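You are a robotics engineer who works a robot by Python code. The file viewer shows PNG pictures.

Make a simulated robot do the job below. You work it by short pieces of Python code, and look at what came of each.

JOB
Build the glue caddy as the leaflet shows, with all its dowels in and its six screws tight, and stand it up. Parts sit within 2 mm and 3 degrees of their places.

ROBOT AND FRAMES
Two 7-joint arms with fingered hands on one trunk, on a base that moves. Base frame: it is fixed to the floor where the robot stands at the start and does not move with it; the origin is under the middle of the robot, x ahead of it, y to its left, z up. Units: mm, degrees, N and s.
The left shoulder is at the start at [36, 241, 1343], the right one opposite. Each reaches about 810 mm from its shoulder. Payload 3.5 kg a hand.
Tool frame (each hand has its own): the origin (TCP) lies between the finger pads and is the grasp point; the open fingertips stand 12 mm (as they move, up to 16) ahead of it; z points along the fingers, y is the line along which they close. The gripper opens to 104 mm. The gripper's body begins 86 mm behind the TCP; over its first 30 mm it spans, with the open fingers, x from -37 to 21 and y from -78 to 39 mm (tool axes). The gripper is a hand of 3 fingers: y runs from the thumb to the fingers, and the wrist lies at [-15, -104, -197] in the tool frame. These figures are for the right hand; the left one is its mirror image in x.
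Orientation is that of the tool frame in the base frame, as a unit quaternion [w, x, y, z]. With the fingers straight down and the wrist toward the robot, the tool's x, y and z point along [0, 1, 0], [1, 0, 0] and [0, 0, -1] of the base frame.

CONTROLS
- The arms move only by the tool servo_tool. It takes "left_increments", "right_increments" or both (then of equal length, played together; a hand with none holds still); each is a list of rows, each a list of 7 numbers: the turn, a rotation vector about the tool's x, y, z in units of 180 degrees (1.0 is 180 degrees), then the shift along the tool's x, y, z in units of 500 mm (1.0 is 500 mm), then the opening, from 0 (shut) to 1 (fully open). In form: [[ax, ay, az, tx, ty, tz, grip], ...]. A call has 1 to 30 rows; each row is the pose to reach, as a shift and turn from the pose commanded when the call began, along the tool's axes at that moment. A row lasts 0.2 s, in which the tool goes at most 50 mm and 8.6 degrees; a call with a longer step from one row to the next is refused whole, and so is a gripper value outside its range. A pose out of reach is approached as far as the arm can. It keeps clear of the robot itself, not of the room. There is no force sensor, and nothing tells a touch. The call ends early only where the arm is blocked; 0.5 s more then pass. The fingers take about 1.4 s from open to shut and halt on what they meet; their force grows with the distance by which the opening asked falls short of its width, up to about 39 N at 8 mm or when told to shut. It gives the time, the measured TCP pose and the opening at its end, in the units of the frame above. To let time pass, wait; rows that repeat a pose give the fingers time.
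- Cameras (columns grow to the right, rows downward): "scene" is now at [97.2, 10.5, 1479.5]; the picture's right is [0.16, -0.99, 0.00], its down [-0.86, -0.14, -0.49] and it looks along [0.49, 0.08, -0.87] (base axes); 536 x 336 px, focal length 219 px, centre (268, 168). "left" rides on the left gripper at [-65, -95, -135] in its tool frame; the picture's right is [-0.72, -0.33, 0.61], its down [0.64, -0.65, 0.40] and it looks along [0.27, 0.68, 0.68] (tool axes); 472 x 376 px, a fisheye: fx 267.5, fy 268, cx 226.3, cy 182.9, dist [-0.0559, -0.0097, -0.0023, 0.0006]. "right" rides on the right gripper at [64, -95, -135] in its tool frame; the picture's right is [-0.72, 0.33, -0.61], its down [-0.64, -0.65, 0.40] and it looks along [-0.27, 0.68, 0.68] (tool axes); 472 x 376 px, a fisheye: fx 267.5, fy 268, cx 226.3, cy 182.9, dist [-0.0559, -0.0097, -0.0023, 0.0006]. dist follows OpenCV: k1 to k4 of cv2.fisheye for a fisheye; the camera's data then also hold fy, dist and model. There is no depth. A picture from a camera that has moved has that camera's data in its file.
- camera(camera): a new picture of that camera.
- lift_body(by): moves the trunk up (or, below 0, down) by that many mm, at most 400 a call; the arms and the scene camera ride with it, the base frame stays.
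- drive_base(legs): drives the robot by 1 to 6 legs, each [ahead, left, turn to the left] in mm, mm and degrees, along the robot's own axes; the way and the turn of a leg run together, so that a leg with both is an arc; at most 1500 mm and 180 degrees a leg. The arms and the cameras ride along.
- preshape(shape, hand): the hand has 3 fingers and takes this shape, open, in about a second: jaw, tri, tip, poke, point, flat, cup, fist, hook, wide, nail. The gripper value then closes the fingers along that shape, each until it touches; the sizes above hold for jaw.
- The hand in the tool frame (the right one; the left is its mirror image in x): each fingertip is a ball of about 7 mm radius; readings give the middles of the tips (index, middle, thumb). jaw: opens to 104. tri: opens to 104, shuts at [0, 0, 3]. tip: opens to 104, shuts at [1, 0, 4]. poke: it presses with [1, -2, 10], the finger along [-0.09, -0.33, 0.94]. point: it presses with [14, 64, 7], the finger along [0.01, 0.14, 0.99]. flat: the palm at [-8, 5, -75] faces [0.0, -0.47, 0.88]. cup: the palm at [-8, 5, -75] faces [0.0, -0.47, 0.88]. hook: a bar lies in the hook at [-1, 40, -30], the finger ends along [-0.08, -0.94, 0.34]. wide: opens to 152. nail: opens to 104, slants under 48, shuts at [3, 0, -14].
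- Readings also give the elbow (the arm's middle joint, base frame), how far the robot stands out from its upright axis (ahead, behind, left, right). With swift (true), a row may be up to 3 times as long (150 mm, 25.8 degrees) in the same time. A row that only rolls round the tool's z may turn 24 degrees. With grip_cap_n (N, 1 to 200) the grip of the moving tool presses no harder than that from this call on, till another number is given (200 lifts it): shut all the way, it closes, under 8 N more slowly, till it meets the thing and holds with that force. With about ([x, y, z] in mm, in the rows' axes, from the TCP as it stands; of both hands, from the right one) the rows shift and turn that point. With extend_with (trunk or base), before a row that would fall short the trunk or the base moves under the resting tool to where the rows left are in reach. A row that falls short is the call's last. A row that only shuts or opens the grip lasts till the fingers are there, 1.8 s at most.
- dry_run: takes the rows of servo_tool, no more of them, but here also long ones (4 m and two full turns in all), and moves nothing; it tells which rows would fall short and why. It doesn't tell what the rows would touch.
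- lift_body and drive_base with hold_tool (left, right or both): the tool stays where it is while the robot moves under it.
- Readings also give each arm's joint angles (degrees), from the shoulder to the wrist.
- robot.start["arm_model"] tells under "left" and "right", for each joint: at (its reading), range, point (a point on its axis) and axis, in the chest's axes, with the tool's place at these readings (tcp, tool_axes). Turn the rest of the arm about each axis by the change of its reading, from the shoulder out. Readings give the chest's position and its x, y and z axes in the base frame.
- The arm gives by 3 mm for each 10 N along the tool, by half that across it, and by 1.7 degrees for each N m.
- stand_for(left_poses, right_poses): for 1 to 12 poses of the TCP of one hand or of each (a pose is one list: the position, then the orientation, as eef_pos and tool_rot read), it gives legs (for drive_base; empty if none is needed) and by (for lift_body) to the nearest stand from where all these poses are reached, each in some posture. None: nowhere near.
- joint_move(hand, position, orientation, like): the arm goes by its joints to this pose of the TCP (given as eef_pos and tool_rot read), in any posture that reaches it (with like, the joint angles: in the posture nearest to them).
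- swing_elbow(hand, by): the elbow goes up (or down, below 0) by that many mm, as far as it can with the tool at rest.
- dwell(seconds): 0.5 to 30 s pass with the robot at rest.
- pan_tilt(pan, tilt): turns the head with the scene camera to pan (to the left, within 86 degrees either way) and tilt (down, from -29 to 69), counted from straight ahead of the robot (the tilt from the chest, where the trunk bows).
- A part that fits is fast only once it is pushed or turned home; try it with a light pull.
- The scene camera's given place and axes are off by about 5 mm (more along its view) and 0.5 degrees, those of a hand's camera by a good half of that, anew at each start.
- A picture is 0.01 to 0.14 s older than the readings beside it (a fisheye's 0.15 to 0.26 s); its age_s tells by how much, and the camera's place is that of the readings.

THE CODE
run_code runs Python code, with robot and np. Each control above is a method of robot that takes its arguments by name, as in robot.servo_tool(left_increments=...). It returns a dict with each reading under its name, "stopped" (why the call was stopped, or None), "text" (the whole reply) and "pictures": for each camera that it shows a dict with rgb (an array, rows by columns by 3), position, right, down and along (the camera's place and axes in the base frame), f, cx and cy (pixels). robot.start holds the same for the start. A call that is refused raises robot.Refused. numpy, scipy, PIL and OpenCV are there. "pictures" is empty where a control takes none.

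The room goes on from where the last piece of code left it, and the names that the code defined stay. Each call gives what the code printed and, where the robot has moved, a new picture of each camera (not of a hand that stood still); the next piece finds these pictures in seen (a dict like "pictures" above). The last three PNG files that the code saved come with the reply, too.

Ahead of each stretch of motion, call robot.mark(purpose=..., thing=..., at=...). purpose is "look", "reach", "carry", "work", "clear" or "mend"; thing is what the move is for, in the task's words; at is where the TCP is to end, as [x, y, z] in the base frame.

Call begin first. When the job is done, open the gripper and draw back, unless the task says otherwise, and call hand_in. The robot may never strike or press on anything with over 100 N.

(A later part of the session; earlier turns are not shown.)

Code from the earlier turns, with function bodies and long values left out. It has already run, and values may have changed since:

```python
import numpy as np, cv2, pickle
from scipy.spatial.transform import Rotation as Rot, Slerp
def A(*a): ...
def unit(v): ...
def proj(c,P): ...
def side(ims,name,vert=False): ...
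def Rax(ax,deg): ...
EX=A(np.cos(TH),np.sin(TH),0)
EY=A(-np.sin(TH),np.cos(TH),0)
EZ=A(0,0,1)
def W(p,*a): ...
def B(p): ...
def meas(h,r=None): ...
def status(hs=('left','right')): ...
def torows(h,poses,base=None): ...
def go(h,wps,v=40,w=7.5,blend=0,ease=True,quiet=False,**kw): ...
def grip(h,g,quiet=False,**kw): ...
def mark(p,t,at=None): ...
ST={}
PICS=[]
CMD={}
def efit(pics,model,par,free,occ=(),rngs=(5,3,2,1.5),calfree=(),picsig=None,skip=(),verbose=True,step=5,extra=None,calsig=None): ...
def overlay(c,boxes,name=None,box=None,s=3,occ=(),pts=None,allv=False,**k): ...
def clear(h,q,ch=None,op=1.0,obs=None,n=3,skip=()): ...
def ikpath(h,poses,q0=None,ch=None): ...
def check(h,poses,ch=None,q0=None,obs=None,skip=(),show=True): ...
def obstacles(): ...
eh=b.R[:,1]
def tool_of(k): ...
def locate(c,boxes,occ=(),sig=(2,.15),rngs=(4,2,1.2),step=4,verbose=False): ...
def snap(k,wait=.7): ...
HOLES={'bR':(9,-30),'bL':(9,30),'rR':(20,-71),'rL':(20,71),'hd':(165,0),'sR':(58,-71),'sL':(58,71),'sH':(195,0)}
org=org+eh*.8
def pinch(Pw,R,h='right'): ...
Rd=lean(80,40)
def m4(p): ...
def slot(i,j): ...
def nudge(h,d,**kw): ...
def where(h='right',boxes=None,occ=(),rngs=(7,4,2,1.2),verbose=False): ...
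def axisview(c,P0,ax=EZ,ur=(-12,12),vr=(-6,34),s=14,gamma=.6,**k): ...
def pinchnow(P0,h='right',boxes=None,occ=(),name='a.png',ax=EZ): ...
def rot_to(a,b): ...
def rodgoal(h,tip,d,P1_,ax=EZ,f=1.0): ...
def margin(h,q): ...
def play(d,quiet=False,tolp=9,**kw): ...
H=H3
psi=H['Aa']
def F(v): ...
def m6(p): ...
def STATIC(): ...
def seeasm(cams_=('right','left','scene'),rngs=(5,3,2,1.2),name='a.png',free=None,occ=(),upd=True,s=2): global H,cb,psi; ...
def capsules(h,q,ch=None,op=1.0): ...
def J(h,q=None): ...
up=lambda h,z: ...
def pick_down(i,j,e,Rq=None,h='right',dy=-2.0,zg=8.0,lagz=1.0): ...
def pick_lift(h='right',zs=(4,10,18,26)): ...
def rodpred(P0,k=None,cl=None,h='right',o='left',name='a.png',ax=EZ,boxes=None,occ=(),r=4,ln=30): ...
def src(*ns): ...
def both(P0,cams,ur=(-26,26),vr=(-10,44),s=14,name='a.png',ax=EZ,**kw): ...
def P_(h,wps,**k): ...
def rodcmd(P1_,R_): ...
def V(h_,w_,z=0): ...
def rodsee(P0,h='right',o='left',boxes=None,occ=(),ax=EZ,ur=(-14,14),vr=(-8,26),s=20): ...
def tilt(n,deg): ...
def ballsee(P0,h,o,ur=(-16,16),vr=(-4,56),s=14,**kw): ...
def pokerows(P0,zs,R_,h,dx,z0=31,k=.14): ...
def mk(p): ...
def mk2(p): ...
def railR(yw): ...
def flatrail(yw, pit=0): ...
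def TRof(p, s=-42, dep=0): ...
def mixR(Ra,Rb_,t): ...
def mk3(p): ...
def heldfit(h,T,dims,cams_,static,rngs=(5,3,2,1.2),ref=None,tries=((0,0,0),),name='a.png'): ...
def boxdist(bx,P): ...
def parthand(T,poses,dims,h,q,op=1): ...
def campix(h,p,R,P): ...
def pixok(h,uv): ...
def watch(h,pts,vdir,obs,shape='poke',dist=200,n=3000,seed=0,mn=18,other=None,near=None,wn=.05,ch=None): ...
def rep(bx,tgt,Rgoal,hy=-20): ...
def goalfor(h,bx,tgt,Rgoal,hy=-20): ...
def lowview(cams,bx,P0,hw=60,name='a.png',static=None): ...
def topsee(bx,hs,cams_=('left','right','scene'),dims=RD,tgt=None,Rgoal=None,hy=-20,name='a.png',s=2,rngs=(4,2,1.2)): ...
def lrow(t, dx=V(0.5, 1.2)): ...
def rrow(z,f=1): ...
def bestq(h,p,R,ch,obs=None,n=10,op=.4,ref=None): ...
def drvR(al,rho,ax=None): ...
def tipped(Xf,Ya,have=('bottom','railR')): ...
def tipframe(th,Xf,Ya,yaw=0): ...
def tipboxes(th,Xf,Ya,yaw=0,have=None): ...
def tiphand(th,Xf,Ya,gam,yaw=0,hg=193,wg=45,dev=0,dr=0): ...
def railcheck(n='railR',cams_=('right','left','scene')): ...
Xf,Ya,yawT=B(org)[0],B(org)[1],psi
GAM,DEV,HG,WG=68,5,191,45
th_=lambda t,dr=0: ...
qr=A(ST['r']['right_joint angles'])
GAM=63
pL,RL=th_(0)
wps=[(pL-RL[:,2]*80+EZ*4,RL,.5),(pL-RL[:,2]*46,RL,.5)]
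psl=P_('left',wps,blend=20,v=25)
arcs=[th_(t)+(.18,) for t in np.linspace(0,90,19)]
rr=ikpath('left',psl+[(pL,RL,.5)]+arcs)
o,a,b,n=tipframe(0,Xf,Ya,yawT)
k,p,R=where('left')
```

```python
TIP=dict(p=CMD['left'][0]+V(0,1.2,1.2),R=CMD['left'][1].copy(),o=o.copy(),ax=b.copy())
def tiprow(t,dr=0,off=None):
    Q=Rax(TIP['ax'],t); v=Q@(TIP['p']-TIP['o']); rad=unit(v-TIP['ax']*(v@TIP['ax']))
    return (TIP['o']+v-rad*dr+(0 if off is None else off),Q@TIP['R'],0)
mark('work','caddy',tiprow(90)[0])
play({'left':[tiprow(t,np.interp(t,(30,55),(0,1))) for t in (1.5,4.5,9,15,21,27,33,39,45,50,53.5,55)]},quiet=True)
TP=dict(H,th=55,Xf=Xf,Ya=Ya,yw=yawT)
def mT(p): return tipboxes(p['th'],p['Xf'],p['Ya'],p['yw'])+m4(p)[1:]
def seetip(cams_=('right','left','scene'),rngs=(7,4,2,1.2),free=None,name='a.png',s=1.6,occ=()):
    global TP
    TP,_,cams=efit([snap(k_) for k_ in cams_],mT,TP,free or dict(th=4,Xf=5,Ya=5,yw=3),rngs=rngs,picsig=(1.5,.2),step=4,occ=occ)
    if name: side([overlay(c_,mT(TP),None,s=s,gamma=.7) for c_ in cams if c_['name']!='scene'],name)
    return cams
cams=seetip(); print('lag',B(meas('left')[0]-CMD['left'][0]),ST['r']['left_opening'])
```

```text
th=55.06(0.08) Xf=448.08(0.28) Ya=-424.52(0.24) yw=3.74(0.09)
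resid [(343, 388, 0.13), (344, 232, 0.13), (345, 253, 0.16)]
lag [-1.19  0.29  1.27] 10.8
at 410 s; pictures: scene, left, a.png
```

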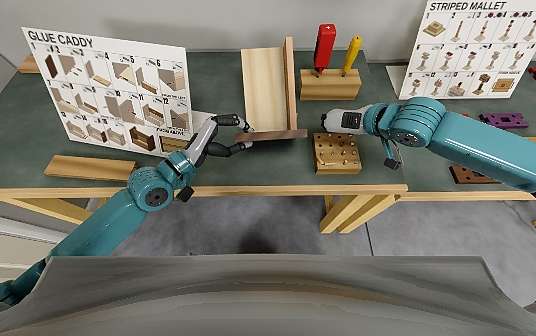

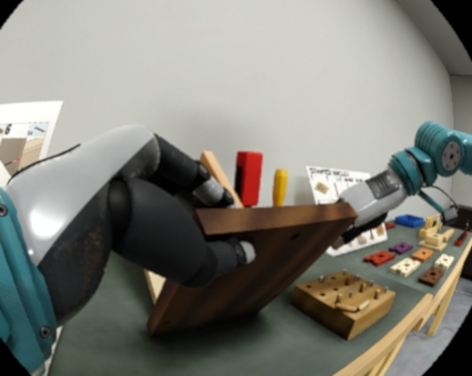

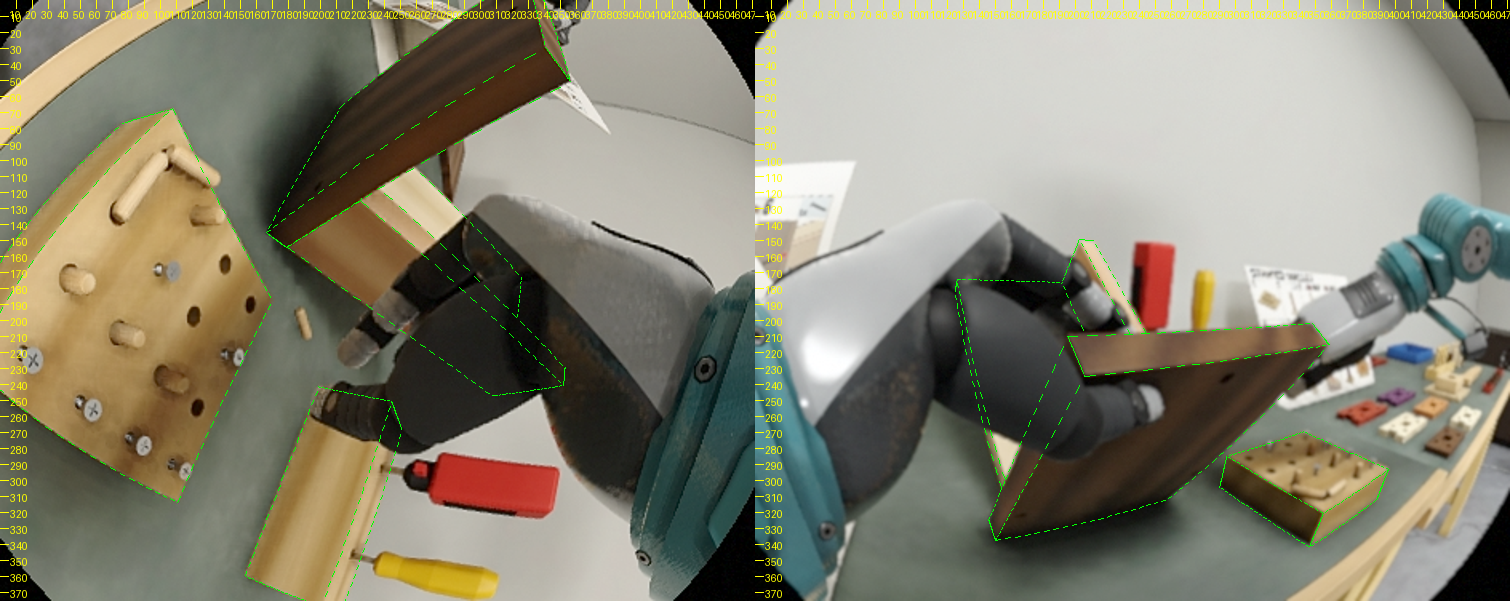

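```python
off=-EX*1.0
play({'left':[tiprow(t,np.interp(t,(55,75),(1,3.2)),off) for t in (57,61,66,71,76,80,83.5,86,87.8,89,90,90.4)]},quiet=True)
TP['th']=90
cams=seetip(); print('lag',B(meas('left')[0]-CMD['left'][0]),ST['r']['left_opening']); status()
```

```text
th=90.05(0.08) Xf=445.83(0.27) Ya=-424.15(0.21) yw=3.32(0.09)
resid [(346, 367, 0.09), (347, 288, 0.16), (348, 206, 0.11)]
lag [-2.74  1.07  2.71] 10.5
left bench [ 453.73 -374.63  991.6 ] off [-2.74  1.07  2.71] ang [-0.28 -0.13  0.05] open 10.5 q [28.5, 24.4, -23.0, 105.2, 58.8, -51.1, 50.3] elbow [120. -71. 976.]
right bench [ 430.03 -604.77  899.  ] off [-1.88  1.01 -2.  ] ang [ 0.04 -0.01 -0.11] open 13.5 q [47.4, 55.6, -63.7, 116.5, 39.9, -37.8, -28.9] elbow [ 119. -901. 1090.]
t 412.8 robot bench [ -71.98 -420.62] head 17.0 chest z 1227.6 stopped None
at 413 s; pictures: scene, left, a.png
```

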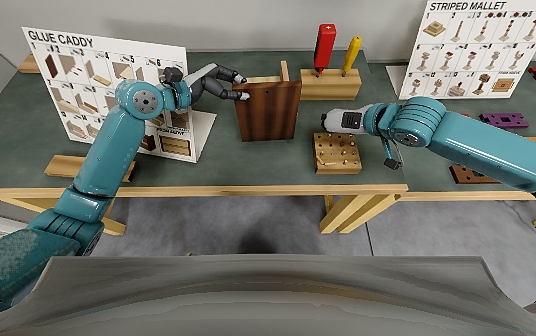

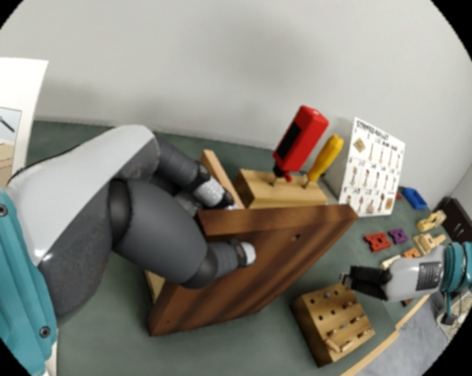

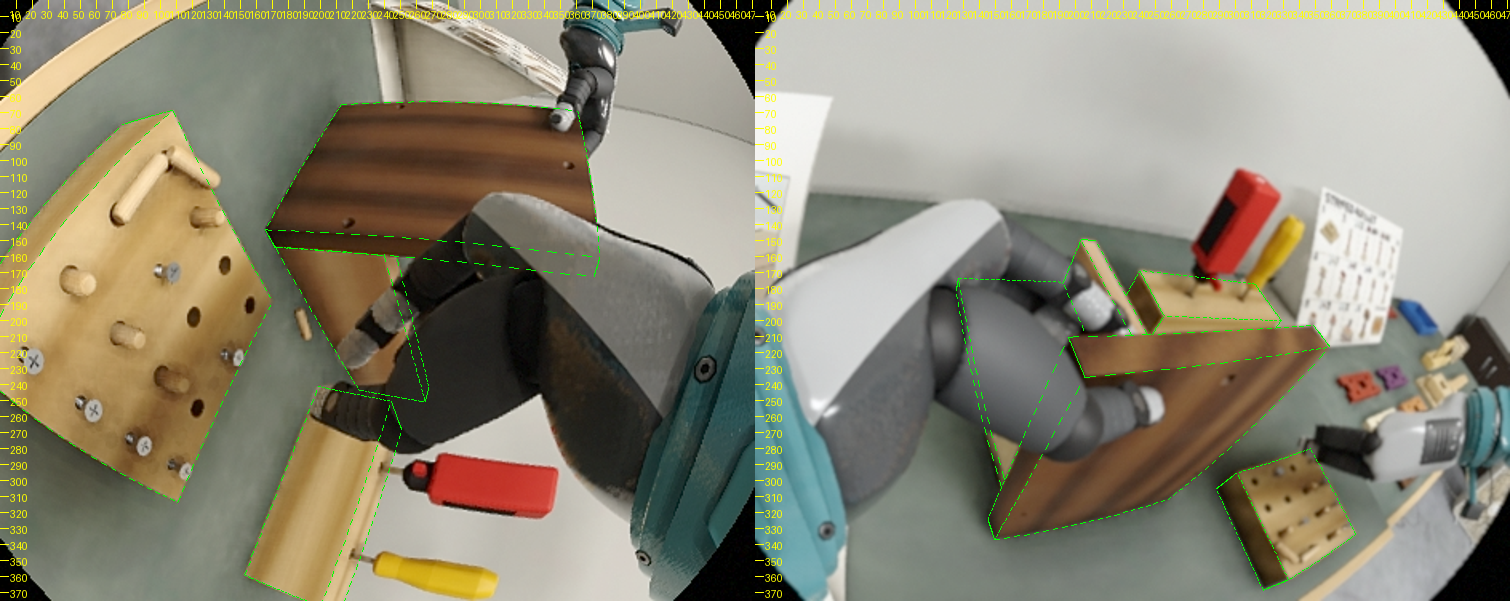

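```python
MODE={'m':'tip'}
def STATIC(): return mT(TP) if MODE['m']=='tip' else m6(H)
TP['th']=90
k,p,R=where('right')
ims=[]
for ij in ((3,1),(1,1),(1,3),(2,3),(0,3)):
    im,u=axisview(k,slot(*ij),EZ,ur=(-9,9),vr=(-6,20),s=20); ims.append(im); print(ij,B(k['position']-slot(*ij)).round(0))
side(ims,'a.png')
# earlier low views
ims=[]
for c_ in [c_ for c_ in PICS if c_['name']=='right' and c_['id'] in (233,235,239,240)]:
    try:
        cc_=locate(c_,[b for b in m4(H) if b.name!='side'],sig=(2.5,.3),rngs=(5,3,1.5))
        for ij in ((3,1),(0,3),(1,3)):
            uv=proj(cc_,slot(*ij))
            if 15<uv[0]<450 and 15<uv[1]<360:
                im,u=axisview(cc_,slot(*ij),EZ,ur=(-9,9),vr=(-6,20),s=13); ims.append(im); print(c_['id'],ij,B(cc_['position']-slot(*ij)).round(0))
    except Exception as e: print(e)
side(ims[:8],'b.png')
```

```text
(3, 1) [-151.  -66.  127.]
(1, 1) [-91. -67. 127.]
(1, 3) [-91.  -7. 127.]
(2, 3) [-121.   -7.  127.]
(0, 3) [-61.  -7. 127.]
233 (3, 1) [ 25. -76.  51.]
239 (3, 1) [-153.  -99.   86.]
239 (0, 3) [-63. -40.  86.]
239 (1, 3) [-93. -39.  86.]
240 (3, 1) [-152.  -98.   72.]
240 (0, 3) [-61. -38.  72.]
240 (1, 3) [-91. -38.  72.]
at 413 s; pictures: a.png, b.png
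```

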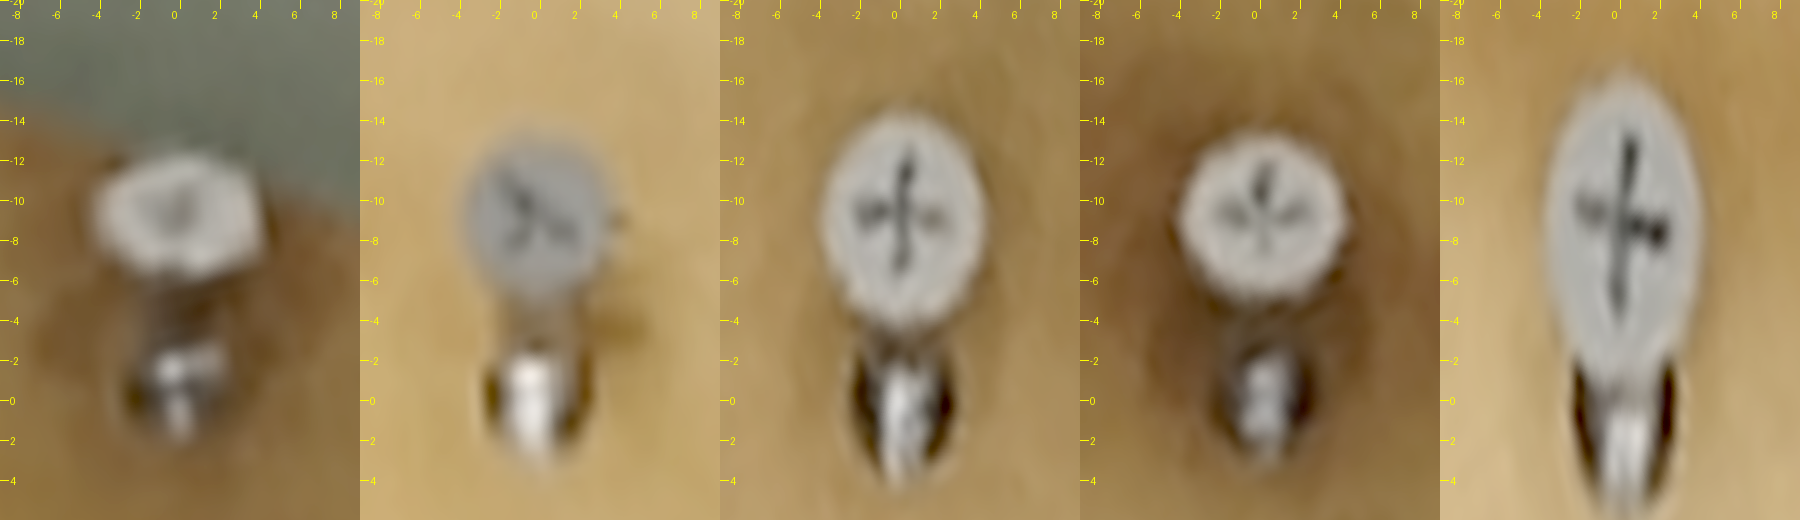

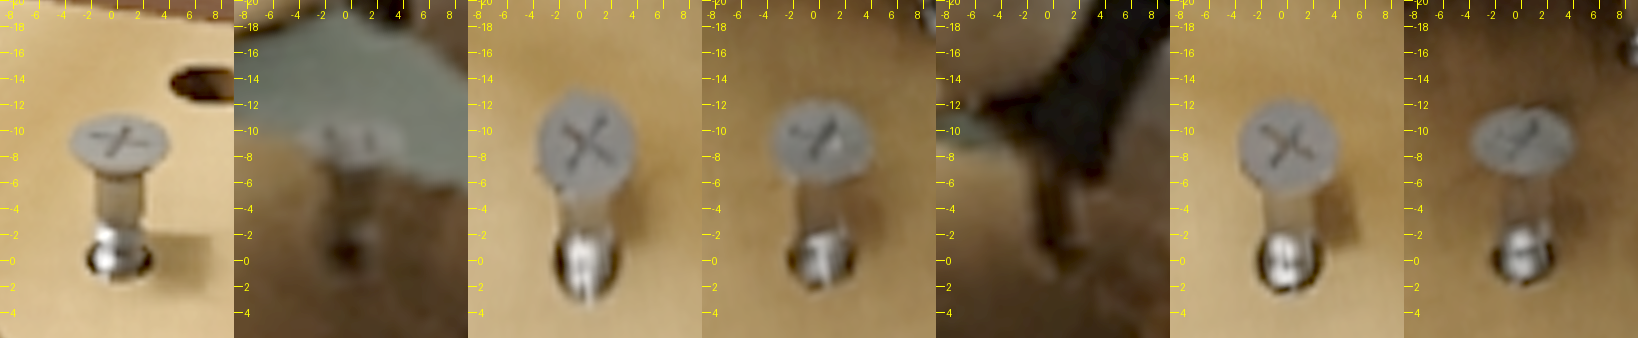

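```python
h='right'; S0=slot(3,1)+Rd[:,1]*-1.0
mark('reach','screw',pinch(S0+EZ*7,Rd))
go(h,[(pinch(S0+EZ*20,Rd),Rd,.15)],v=12,quiet=True,grip_cap_n=5)
k,p,R,e=pinchnow(S0,h,name=None)
axisview(k,slot(3,1),EZ,ur=(-24,24),vr=(-8,40),s=14,name='a.png',lines=[A([slot(3,1),slot(3,1)+EZ*40])],pts=[p+R@t for t in A(ST['r']['right_fingertips'])[[0,2]]]); print(ST['r']['left_opening'])
```

```text
pinch [-1.76  1.59 19.71] vis-cmd [-1.76  1.59 -0.29] tips [[0.9, 14.7, 3.9], [-0.2, -14.7, 2.8]] open 16.3
10.4
at 415 s; pictures: scene, right, a.png
```

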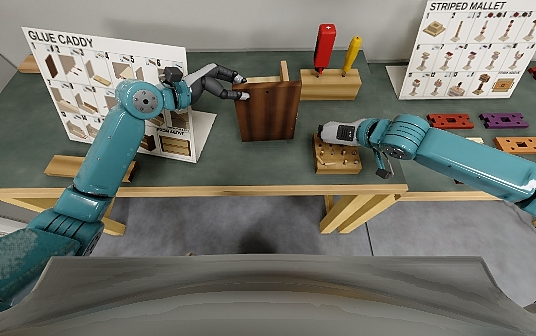

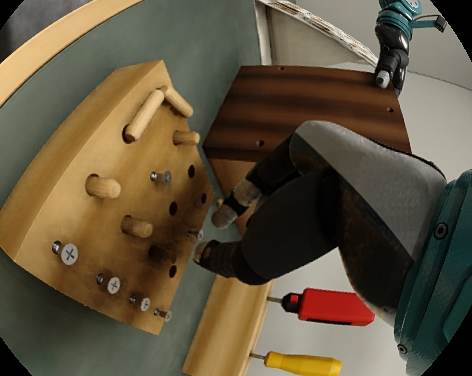

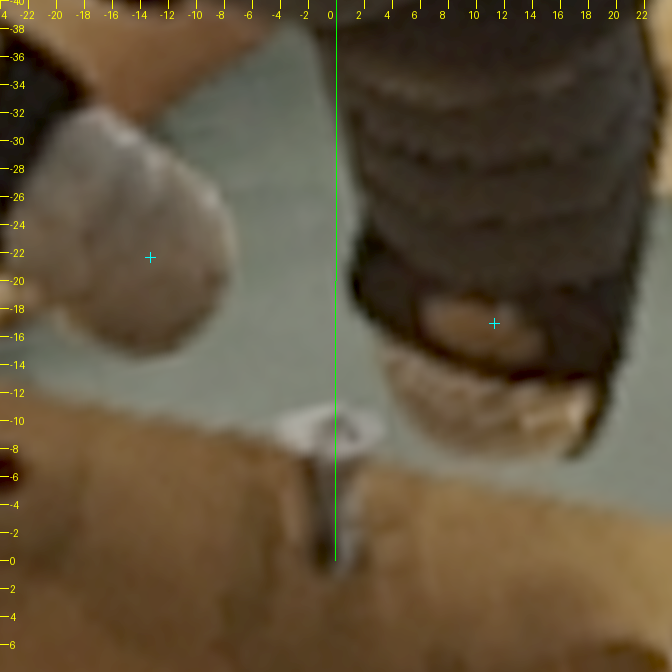

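```python
go(h,[(CMD[h][0]-e+EZ*(7.3-1.5),None,None)],v=4.5,quiet=True)
k,p,R,e=pinchnow(S0,h,name=None); print('in tool',R.T@(e-EZ*e[2]))
axisview(k,slot(3,1),EZ,ur=(-24,24),vr=(-8,30),s=16,name='a.png',lines=[A([slot(3,1),slot(3,1)+EZ*40])],pts=[p+R@t for t in A(ST['r']['right_fingertips'])[[0,2]]])
print([B(p+R@t-slot(3,1)).round(1) for t in A(ST['r']['right_fingertips'])[[0,2]]])
```

```text
pinch [0.24 1.38 9.05] vis-cmd [-1.54  2.96  2.95] tips [[0.1, 12.7, 4.1], [-0.2, -16.5, 2.7]] open 13.3
in tool [0.   1.4  0.01]
[array([ 3.5, 13.3,  8.6]), array([ -2.2, -15.4,   9.8])]
at 417 s; pictures: scene, right, a.png
```

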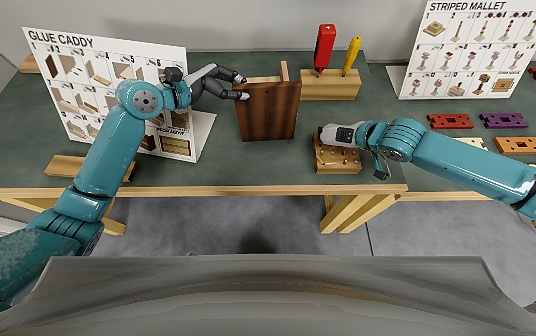

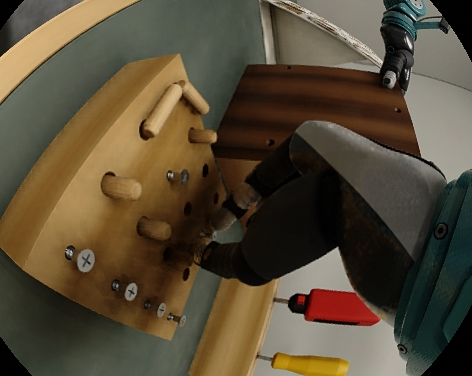

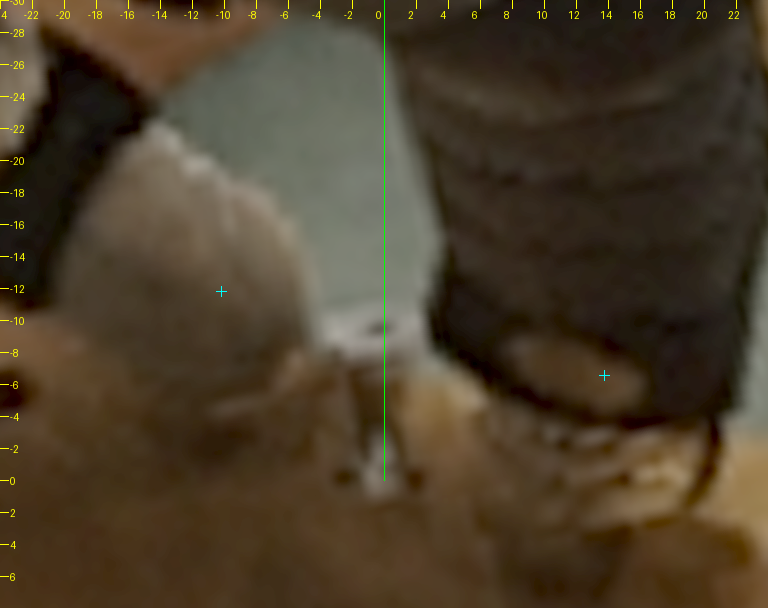

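```python
nudge(h,-EZ*2.0-Rd[:,1]*.5,v=2)
k,p,R,e=pinchnow(S0,h,name=None); print('in tool',R.T@(e-EZ*e[2]))
axisview(k,slot(3,1),EZ,ur=(-24,24),vr=(-8,30),s=16,name='a.png',lines=[A([slot(3,1),slot(3,1)+EZ*40])],pts=[p+R@t for t in A(ST['r']['right_fingertips'])[[0,2]]])
```

```text
pinch [0.78 0.77 8.94] vis-cmd [-0.91  2.85  4.85] tips [[-0.4, 15.3, 3.9], [-0.8, -14.8, 2.3]] open 16.3
in tool [-0.47  0.9   0.41]
at 417 s; pictures: scene, a.png
```

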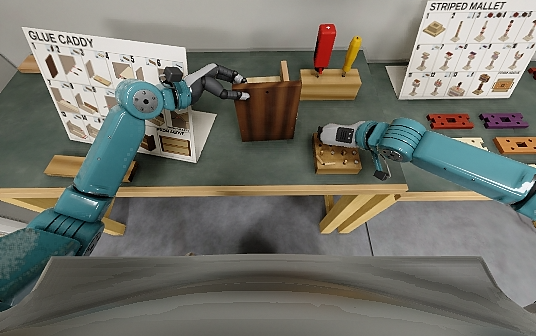

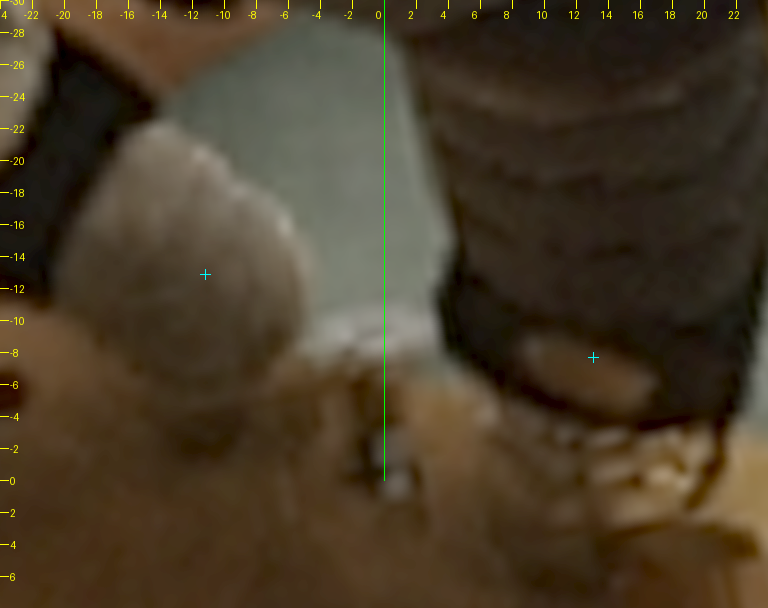

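```python
p0,R0=CMD[h]; p0=p0+EZ*1.6-EX*.4
play({h:[(p0,R0,.15)]},quiet=True,grip_cap_n=5)
grip(h,0,grip_cap_n=5,quiet=True); print(ST['r'][h+'_opening'],ST['r'][h+'_fingertips'])
mark('carry','screw',W(440,-495,858))
play({h:[(p0,R0,0)]*2+[(p0+EZ*z,R0,0) for z in (4,9,14)]},quiet=True)
k,p,R,e=pinchnow(S0,h,name=None)
axisview(k,slot(3,1),EZ,ur=(-24,24),vr=(-8,36),s=16,name='a.png',lines=[A([slot(3,1),slot(3,1)+EZ*40])])
```

```text
11.4 [[1.3, 10.5, 3.2], [-9.4, -2.8, -56.2], [-0.1, -9.9, 2.4]]
pinch [ 0.39 -1.22 18.41] vis-cmd [-0.88  0.86 -1.28] tips [[0.7, 10.2, 4.0], [-0.1, -9.9, 2.4]] open 8.9
at 421 s; pictures: scene, right, a.png
```

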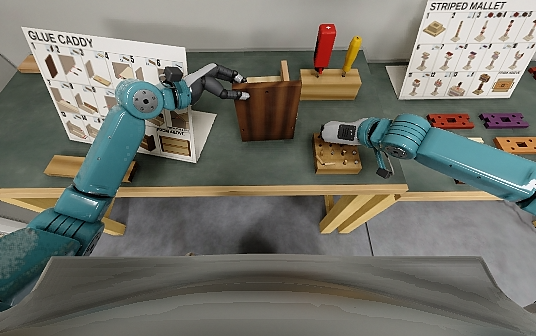

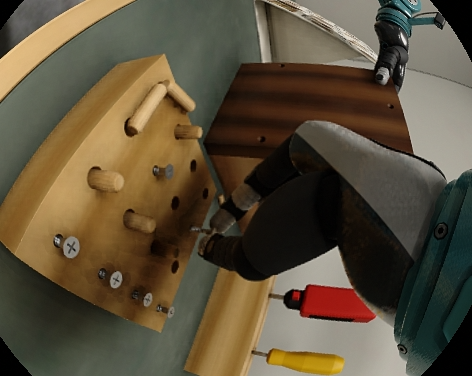

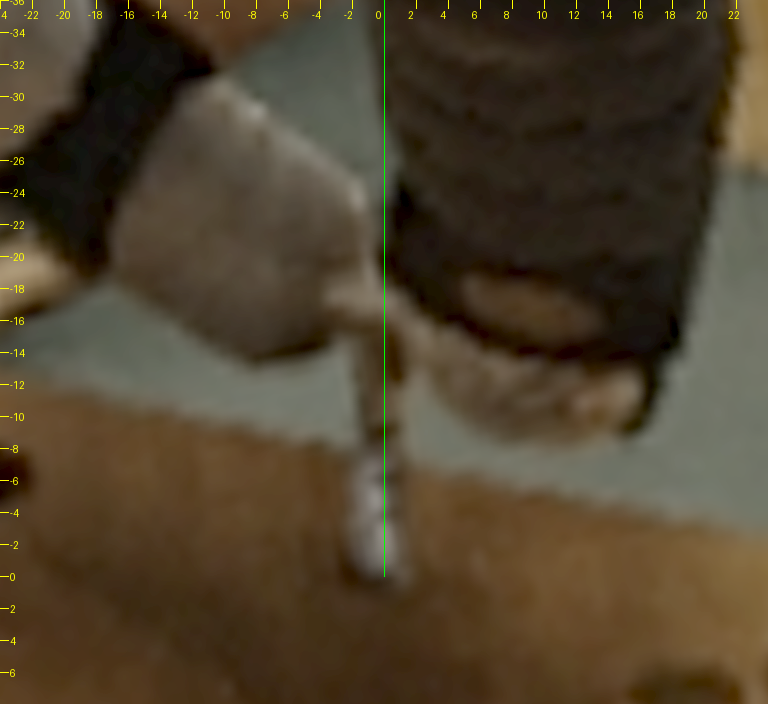

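```python
p0=CMD[h][0]
play({h:[(p0+EZ*z+EY*.4,R0,0) for z in (5,12,19,26,31,34)]},quiet=True)
k,p,R,e=pinchnow(S0,h,name=None)
cl=locate(snap('left'),STATIC(),sig=(2.5,.3),rngs=(7,4,2,1.2))
both(slot(3,1),(k,cl),ur=(-20,20),vr=(-6,62),s=13,name='a.png',lines=[A([slot(3,1),slot(3,1)+EZ*4])])
```

```text
pinch [ 0.33 -1.12 53.17] vis-cmd [-0.93  0.56 -0.51] tips [[0.5, 10.5, 3.1], [-0.1, -9.9, 2.4]] open 10.2
right u [-0.36 -0.93  0.  ] cam [154.45 -60.07 117.8 ]
left u [ 0.99 -0.14  0.  ] cam [ 46.81 326.16 279.29]
at 422 s; pictures: scene, right, a.png
```

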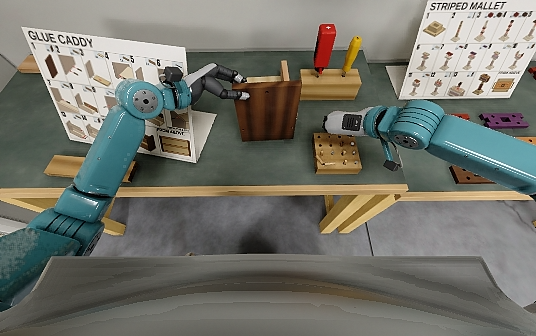

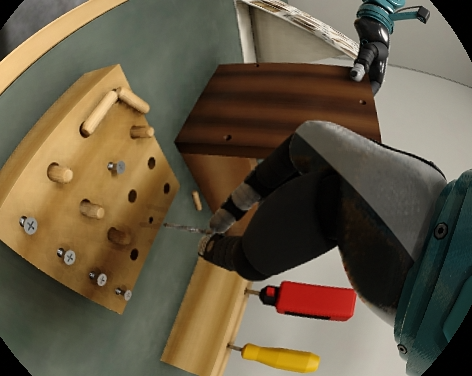

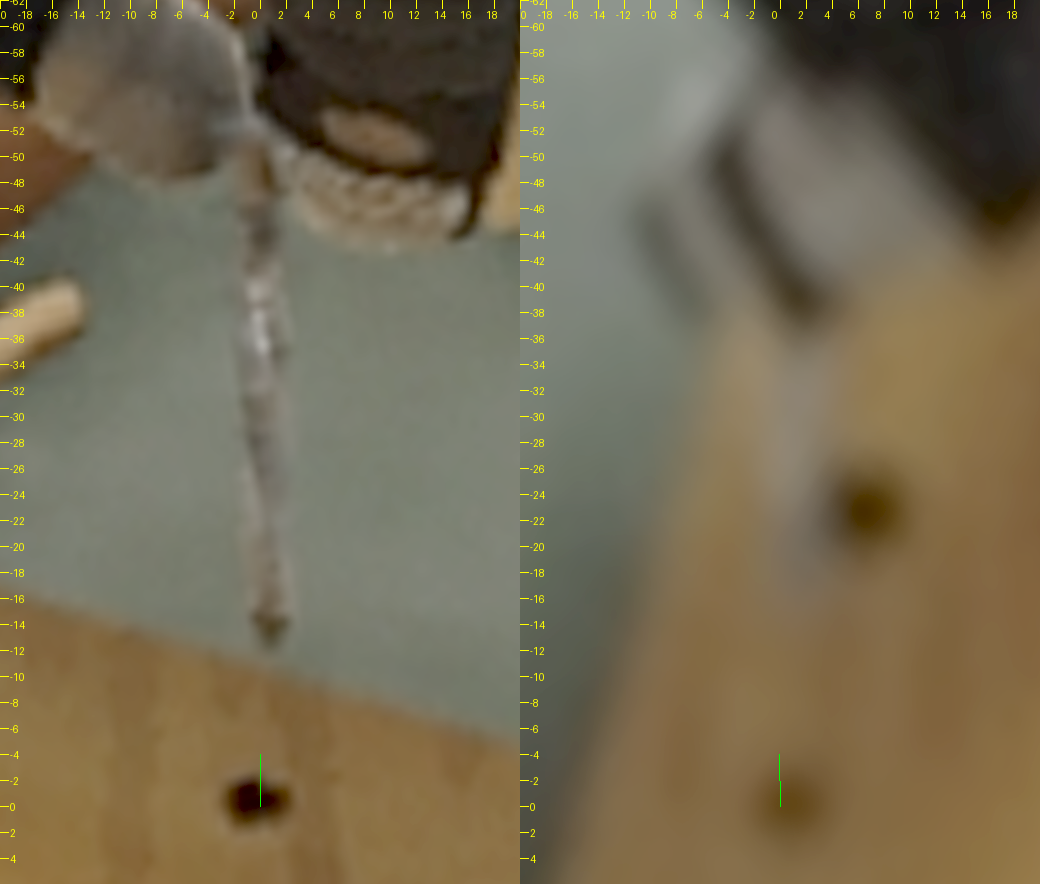

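```python
tip=slot(3,1)+V(1.2,-1.4,12.1); hd_=slot(3,1)+V(.2,.4,52.2); ROD=(R.T@(tip-p),R.T@unit(hd_-tip)); print(ROD)
def shole(n):
    o,a,b,nn=tipframe(90,TP['Xf'],TP['Ya'],TP['yw']); return o+a*HOLES[n][0]+b*HOLES[n][1],nn
Ph,nn=shole('sR'); print(B(Ph),B(nn))
def rodR(al,rho,nn):
    R_=drvR(al,rho,nn); return rot_to(R_@-ROD[1],nn)@R_
obT=obstacles()+mT(TP)[:-2]
p0,R0=CMD[h]
for rho in (45,60,75):
    Ri=rodR(40,rho,nn)
    Rm=mixR(R0,Ri,.5)
    wps=[(W(375,-560,915),Rm,None),(Ph-nn*30+EZ*8-Ri@ROD[0],Ri,None),(Ph-nn*7-Ri@ROD[0],Ri,None)]
    ps=P_(h,wps,blend=20); print(rho,len(ps),np.degrees(Rot.from_matrix(Ri@R0.T).magnitude())); check(h,ps+[(Ph+nn*20-Ri@ROD[0],Ri,0)],obs=obT); rr=ikpath(h,ps); print([round(margin(h,r[0])) for r in rr])
    print('tip',[B(a+b@ROD[0]).round(0).tolist() for a,b,_ in ps[::3]])
    print(robot.dry_run(right_increments=torows(h,ps[:30]))['text'][:200])
```

```text
(array([28.11, -0.2 , 33.62]), array([-0.65,  0.05, -0.76]))
[ 449.93 -495.03  858.3 ] [ 1.    0.06 -0.  ]
45 24 156.20629976883745
right ik err 0.2 0.0 q end [  81.   23. -114.  109.   29.  -76. -133.] elbow [ 259. -762. 1139.] [(6, 'fing', 'block'), (26, 'thumb', 'side'), (34, 'fing', 'table'), (34, 'palm', 'block')]
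[28, 27, 26, 24, 23, 22, 20, 19, 18, 17, 16, 16, 16, 17, 18, 19, 19, 20, 21, 22, 23, 25, 28, 30]
tip [[430.0, -608.0, 849.0], [420.0, -605.0, 858.0], [412.0, -599.0, 869.0], [405.0, -589.0, 882.0], [406.0, -573.0, 886.0], [413.0, -551.0, 881.0], [418.0, -526.0, 875.0], [422.0, -499.0, 867.0]]
every row is in reach
right fingertips at the last pose, as now bent (base frame): [[533.0, -360.0, 852.0], [491.0, -386.0, 883.0], [528.0, -346.0, 866.0]]
60 25 166.53373265750312
right ik err 0.2 0.0 q end [  85.   13. -119.  103.   37.  -87. -136.] elbow [ 276. -710. 1153.] [(10, 'fing', 'block'), (26, 'thumb', 'side'), (37, 'fing', 'side'), (42, 'fing', 'table')]
[28, 27, 26, 25, 24, 23, 22, 22, 21, 20, 19, 19, 19, 20, 21, 22, 23, 24, 25, 24, 22, 21, 21, 23, 24]
tip [[430.0, -608.0, 849.0], [419.0, -606.0, 857.0], [411.0, -602.0, 868.0], [404.0, -594.0, 882.0], [403.0, -580.0, 889.0], [411.0, -559.0, 884.0], [417.0, -535.0, 878.0], [420.0, -508.0, 870.0], [443.0, -495.0, 858.0]]
every row is in reach
right fingertips at the last pose, as now bent (base frame): [[534.0, -361.0, 853.0], [489.0, -380.0, 887.0], [527.0, -345.0, 863.0]]
75 27 176.98203900563462
right ik err 0.2 0.0 q end [  87.    2. -124.   96.   44.  -95. -139.] elbow [ 281. -656. 1160.] [(16, 'fing', 'block'), (26, 'thumb', 'side'), (35, 'fing', 'side'), (43, 'thumb', 'block')]
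[29, 28, 27, 27, 26, 26, 25, 25, 24, 24, 23, 23, 23, 24, 26, 24, 22, 21, 19, 17, 16, 15, 14, 13, 13, 15, 16]
tip [[430.0, -608.0, 849.0], [419.0, -608.0, 857.0], [410.0, -605.0, 867.0], [404.0, -599.0, 879.0], [399.0, -589.0, 891.0], [407.0, -571.0, 888.0], [413.0, -549.0, 883.0], [418.0, -525.0, 877.0], [422.0, -499.0, 867.0]]
every row is in reach
right fingertips at the last pose, as now bent (base frame): [[534.0, -362.0, 855.0], [486.0, -372.0, 888.0], [527.0, -344.0, 860.0]]
at 422 s; pictures: scene
```

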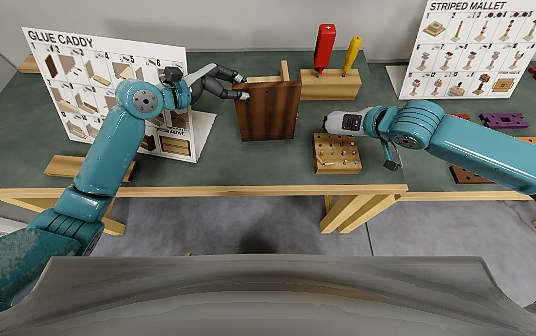

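```python
Ri=rodR(40,50,nn); Rm=mixR(R0,Ri,.5)
wps=[(p0+EZ*14-EX*6,mixR(R0,Ri,.06),None),(W(380,-555,915),Rm,None),(Ph-nn*28+EZ*8-Ri@ROD[0],Ri,None),(Ph-nn*7-Ri@ROD[0],Ri,None)]
ps=P_(h,wps,blend=14); check(h,ps,obs=obT); print(len(ps))
play({h:ps},quiet=True)
def G3(v):  # along the screw, left, up
    return A(v@nn,v@np.cross(EZ,nn),v[2]).round(2)
def scsee(Ph,nn,h='right',o='left',ur=(-14,14),vr=(-10,50),s=13,ln=40,r=2,name='a.png',occ=()):
    k,p,R=where(h,occ=occ); cl=locate(snap(o),STATIC(),sig=(2.5,.3),rngs=(7,4,2,1.2),occ=occ)
    tip=p+R@ROD[0]; d=R@ROD[1]; print('tip-hole (in,left,up)',G3(tip-Ph),'dir',G3(-d),'vis-cmd',G3(p-CMD[h][0]),'open',ST['r'][h+'_opening'])
    ims=[]
    for c_ in (k,cl):
        im,u=axisview(c_,Ph,-nn,ur=ur,vr=vr,s=s,lines=[A([Ph,Ph-nn*3])],pts=[tip,tip+d*ln]); ims.append(im); print(c_['name'],'u',G3(u),'cam',G3(c_['position']-Ph))
    if name: side(ims,name)
    return k,cl,tip,d
k,cl,tip,d=scsee(Ph,nn); status()
```

```text
right ik err 0.2 0.0 q end [  82.   20. -117.  112.   30.  -84. -130.] elbow [ 264. -748. 1141.] [(7, 'fing', 'block'), (37, 'fing', 'table'), (38, 'palm', 'block'), (46, 'thumb', 'block')]
24
tip-hole (in,left,up) [-10.56   3.97   0.54] dir [ 1.  0. -0.] vis-cmd [-3.56  3.82  0.56] open 10.2
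right u [0.   1.   0.05] cam [-109.55   -8.81  168.28]
left u [-0.    0.77 -0.64] cam [-72.12 215.82 256.48]
left bench [ 456.36 -374.61  990.6 ] off [-0.11  1.09  1.71] ang [-0.39 -0.14  0.17] open 10.3 q [28.7, 24.4, -23.1, 105.1, 58.7, -51.2, 50.4] elbow [121. -71. 979.]
right bench [ 399.47 -494.28  859.8 ] off [ 0.29  2.59 -0.24] ang [-0.01  0.21 -0.22] open 10.2 q [81.3, 20.2, -115.8, 112.3, 29.9, -84.3, -130.9] elbow [ 264. -746. 1136.]
t 427.5 robot bench [ -71.88 -420.65] head 17.0 chest z 1227.4 stopped None
at 428 s; pictures: scene, right, a.png
```

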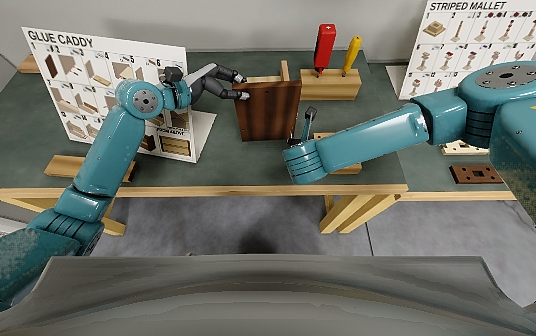

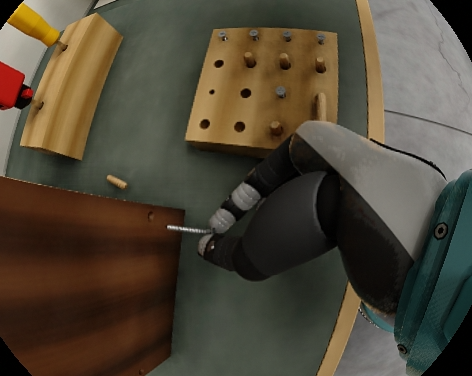

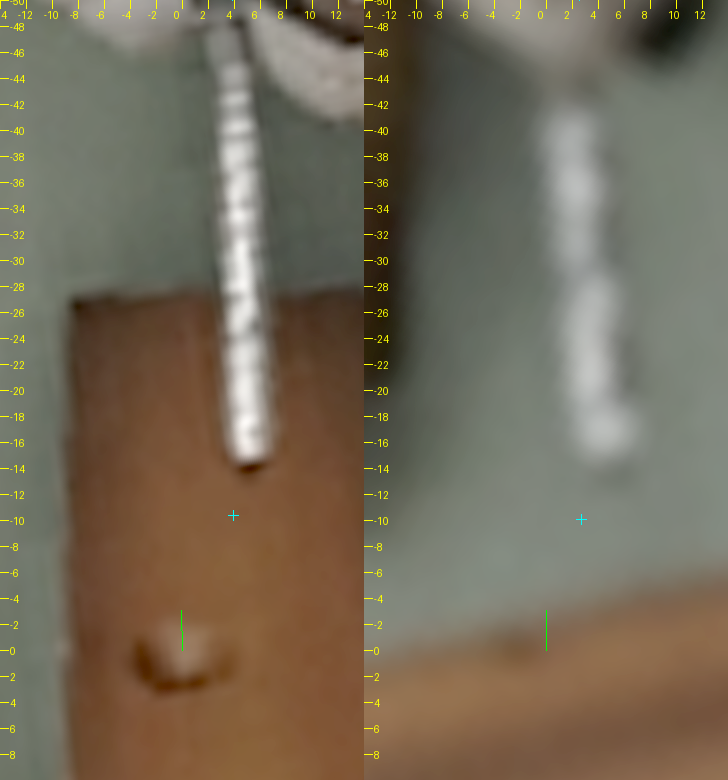

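```python
def N3(a,l,z): return nn*a+np.cross(EZ,nn)*l+EZ*z
p,R=tool_of(k); tip=Ph+N3(-13.2,5.3,-.6); d=-unit(N3(1,.041,-.085)); ROD=(R.T@(tip-p),R.T@d); print(ROD)
pg,Rg=rodgoal(h,tip,d,Ph+N3(-2.5,0,.2),ax=-nn)
go(h,[(pg,Rg,None)],v=4,w=2.5,quiet=True)
k,cl,tip,d=scsee(Ph,nn)
```

```text
(array([25.07, -0.37, 32.74]), array([-0.58,  0.02, -0.81]))
tip-hole (in,left,up) [-2.38 -0.17 -1.28] dir [ 1.    0.01 -0.01] vis-cmd [-3.33  3.38 -0.82] open 10.2
right u [0.   1.   0.07] cam [-111.54  -11.64  159.82]
left u [ 0.    0.77 -0.64] cam [-72.18 215.92 256.51]
at 429 s; pictures: scene, right, a.png
```

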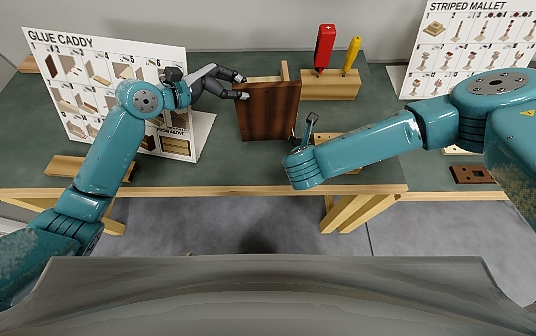

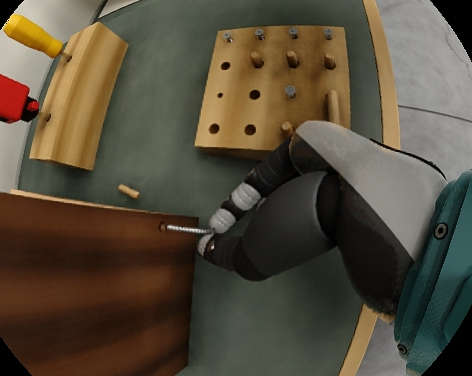

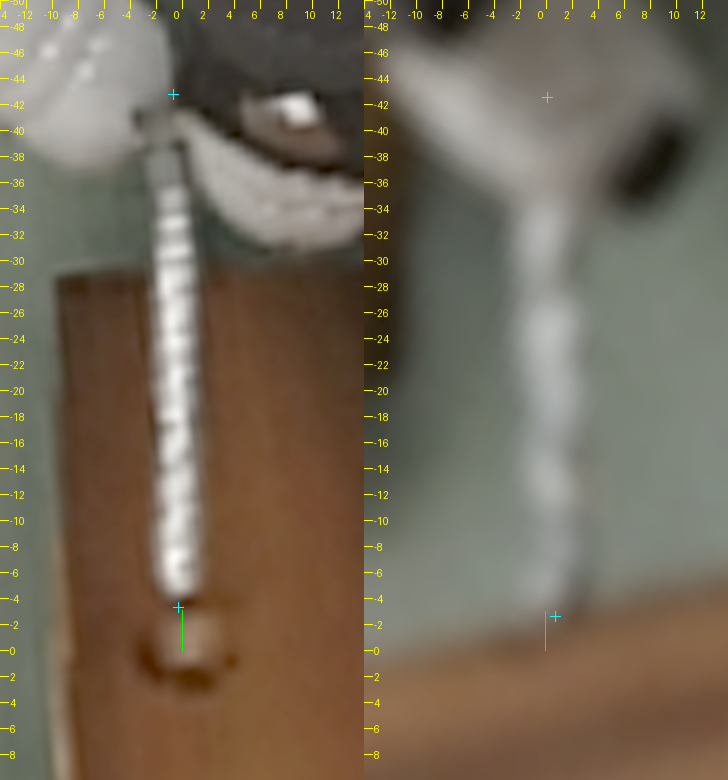

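```python
p0,R0=CMD[h]; p1=p0+N3(0,.4,1.2)
play({h:[(p1+nn*a_,R0,0) for a_ in (1,3,6,9,11.5,12.5)]},quiet=True)
k,cl,tip,d=scsee(Ph,nn)
```

```text
tip-hole (in,left,up) [11.26 -0.84  0.01] dir [1. 0. 0.] vis-cmd [-2.18  2.57 -1.19] open 10.2
right u [0.   1.   0.07] cam [-99.76 -11.27 159.91]
left u [-0.    0.77 -0.64] cam [-72.34 215.81 256.58]
at 430 s; pictures: scene, right, a.png
```

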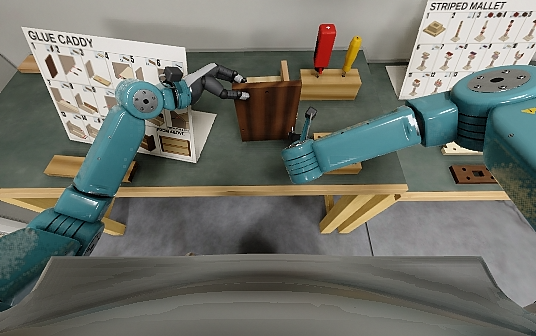

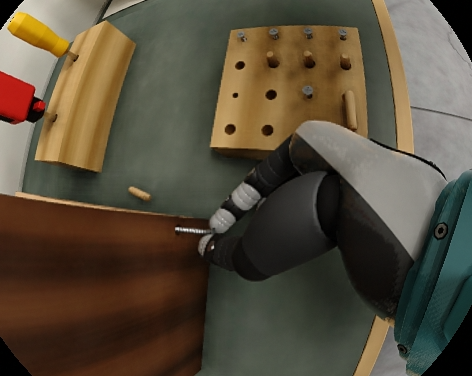

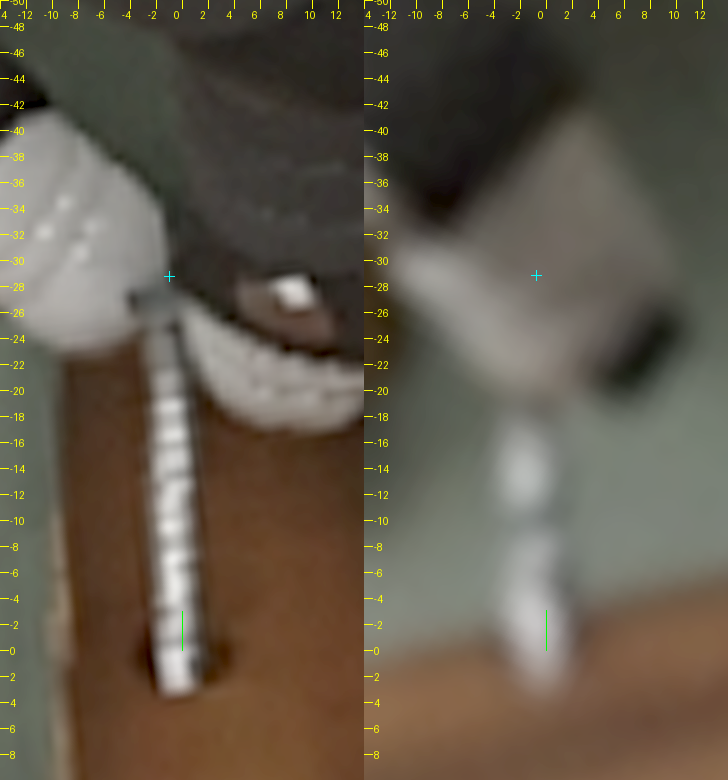

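```python
p0,R0=CMD[h]
play({h:[(p0+N3(a_,min(1,a_/4)*1.1,-min(1,a_/4)*.5),R0,0) for a_ in (2,4.5,7,9,10)]},quiet=True)
k,cl,tip,d=scsee(Ph,nn,vr=(-10,36),s=18); print(ST['r']['right_fingertips'])
```

```text
tip-hole (in,left,up) [22.02  0.54  0.71] dir [ 1.   -0.01 -0.  ] vis-cmd [-1.41  3.24  0.13] open 10.3
right u [0.   1.   0.06] cam [-88.62  -9.12 160.92]
left u [ 0.    0.77 -0.64] cam [-72.57 215.76 256.62]
[[0.5, 10.5, 3.1], [-9.4, -3.4, -54.3], [-0.1, -9.9, 2.4]]
at 432 s; pictures: scene, right, a.png
```

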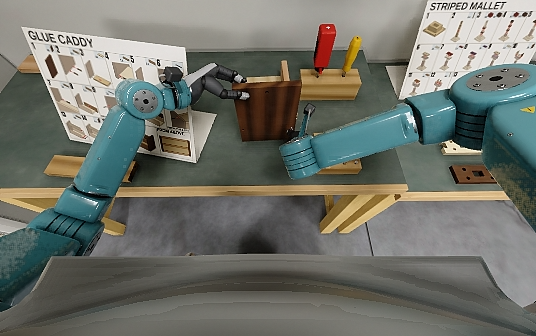

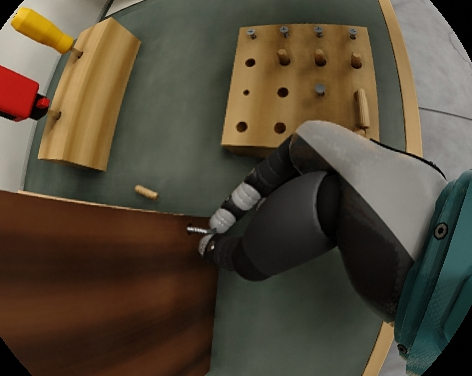

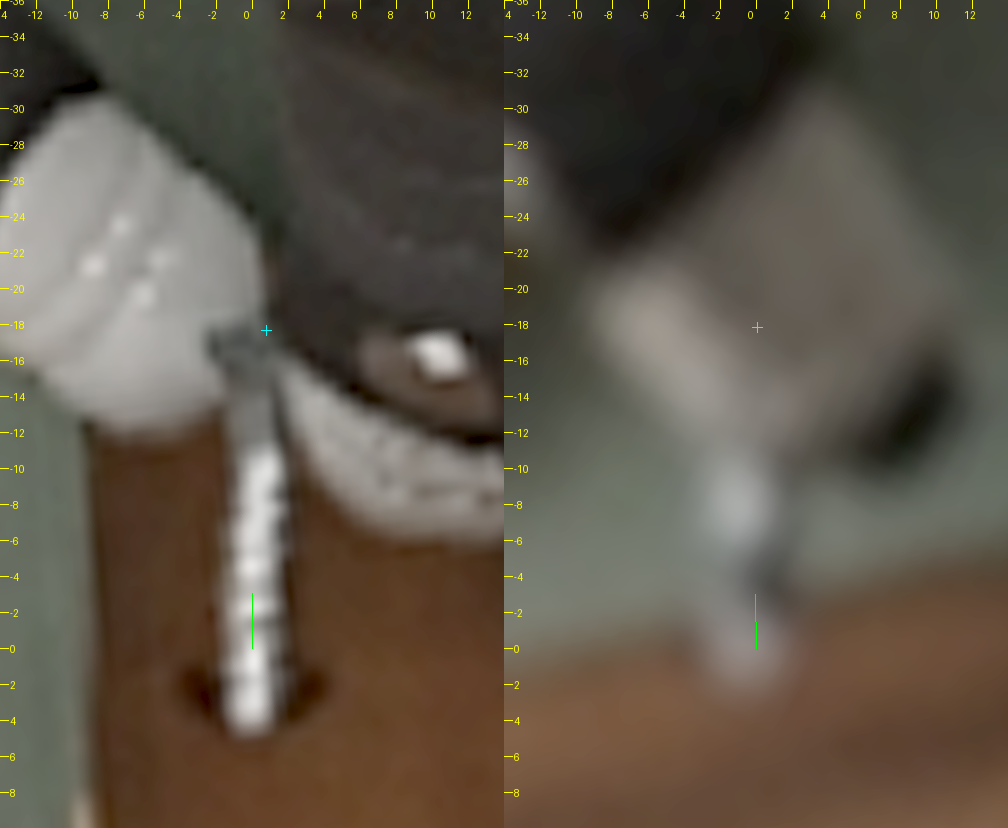

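```python
p0,R0=CMD[h]
mark('clear','screw',p0-R0[:,2]*35)
grip(h,.16,quiet=True,grip_cap_n=5)
go(h,[(p0-nn*16,R0,.16),(p0-nn*26-R0[:,2]*22+EZ*10,R0,.16)],v=14,blend=8,quiet=True)
cams=seetip(rngs=(4,2,1.2),free=dict(Xf=3,Ya=3,yw=2),name=None); Ph,nn=shole('sR')
ims=[]
for c_ in cams[:2]:
    im,u=axisview(c_,Ph,-nn,ur=(-12,12),vr=(-8,28),s=20,lines=[A([Ph,Ph-nn*3])]); ims.append(im); print(c_['name'],'u',G3(u),'cam',G3(c_['position']-Ph))
side(ims,'a.png')
```

```text
Xf=447.81(0.25) Ya=-424.07(0.17) yw=2.73(0.07)
resid [(364, 402, 0.1), (365, 269, 0.15), (366, 177, 0.13)]
right u [-0.    0.99  0.11] cam [-133.3   -19.36  178.87]
left u [-0.    0.77 -0.64] cam [-72.95 215.52 256.98]
at 435 s; pictures: scene, right, a.png
```

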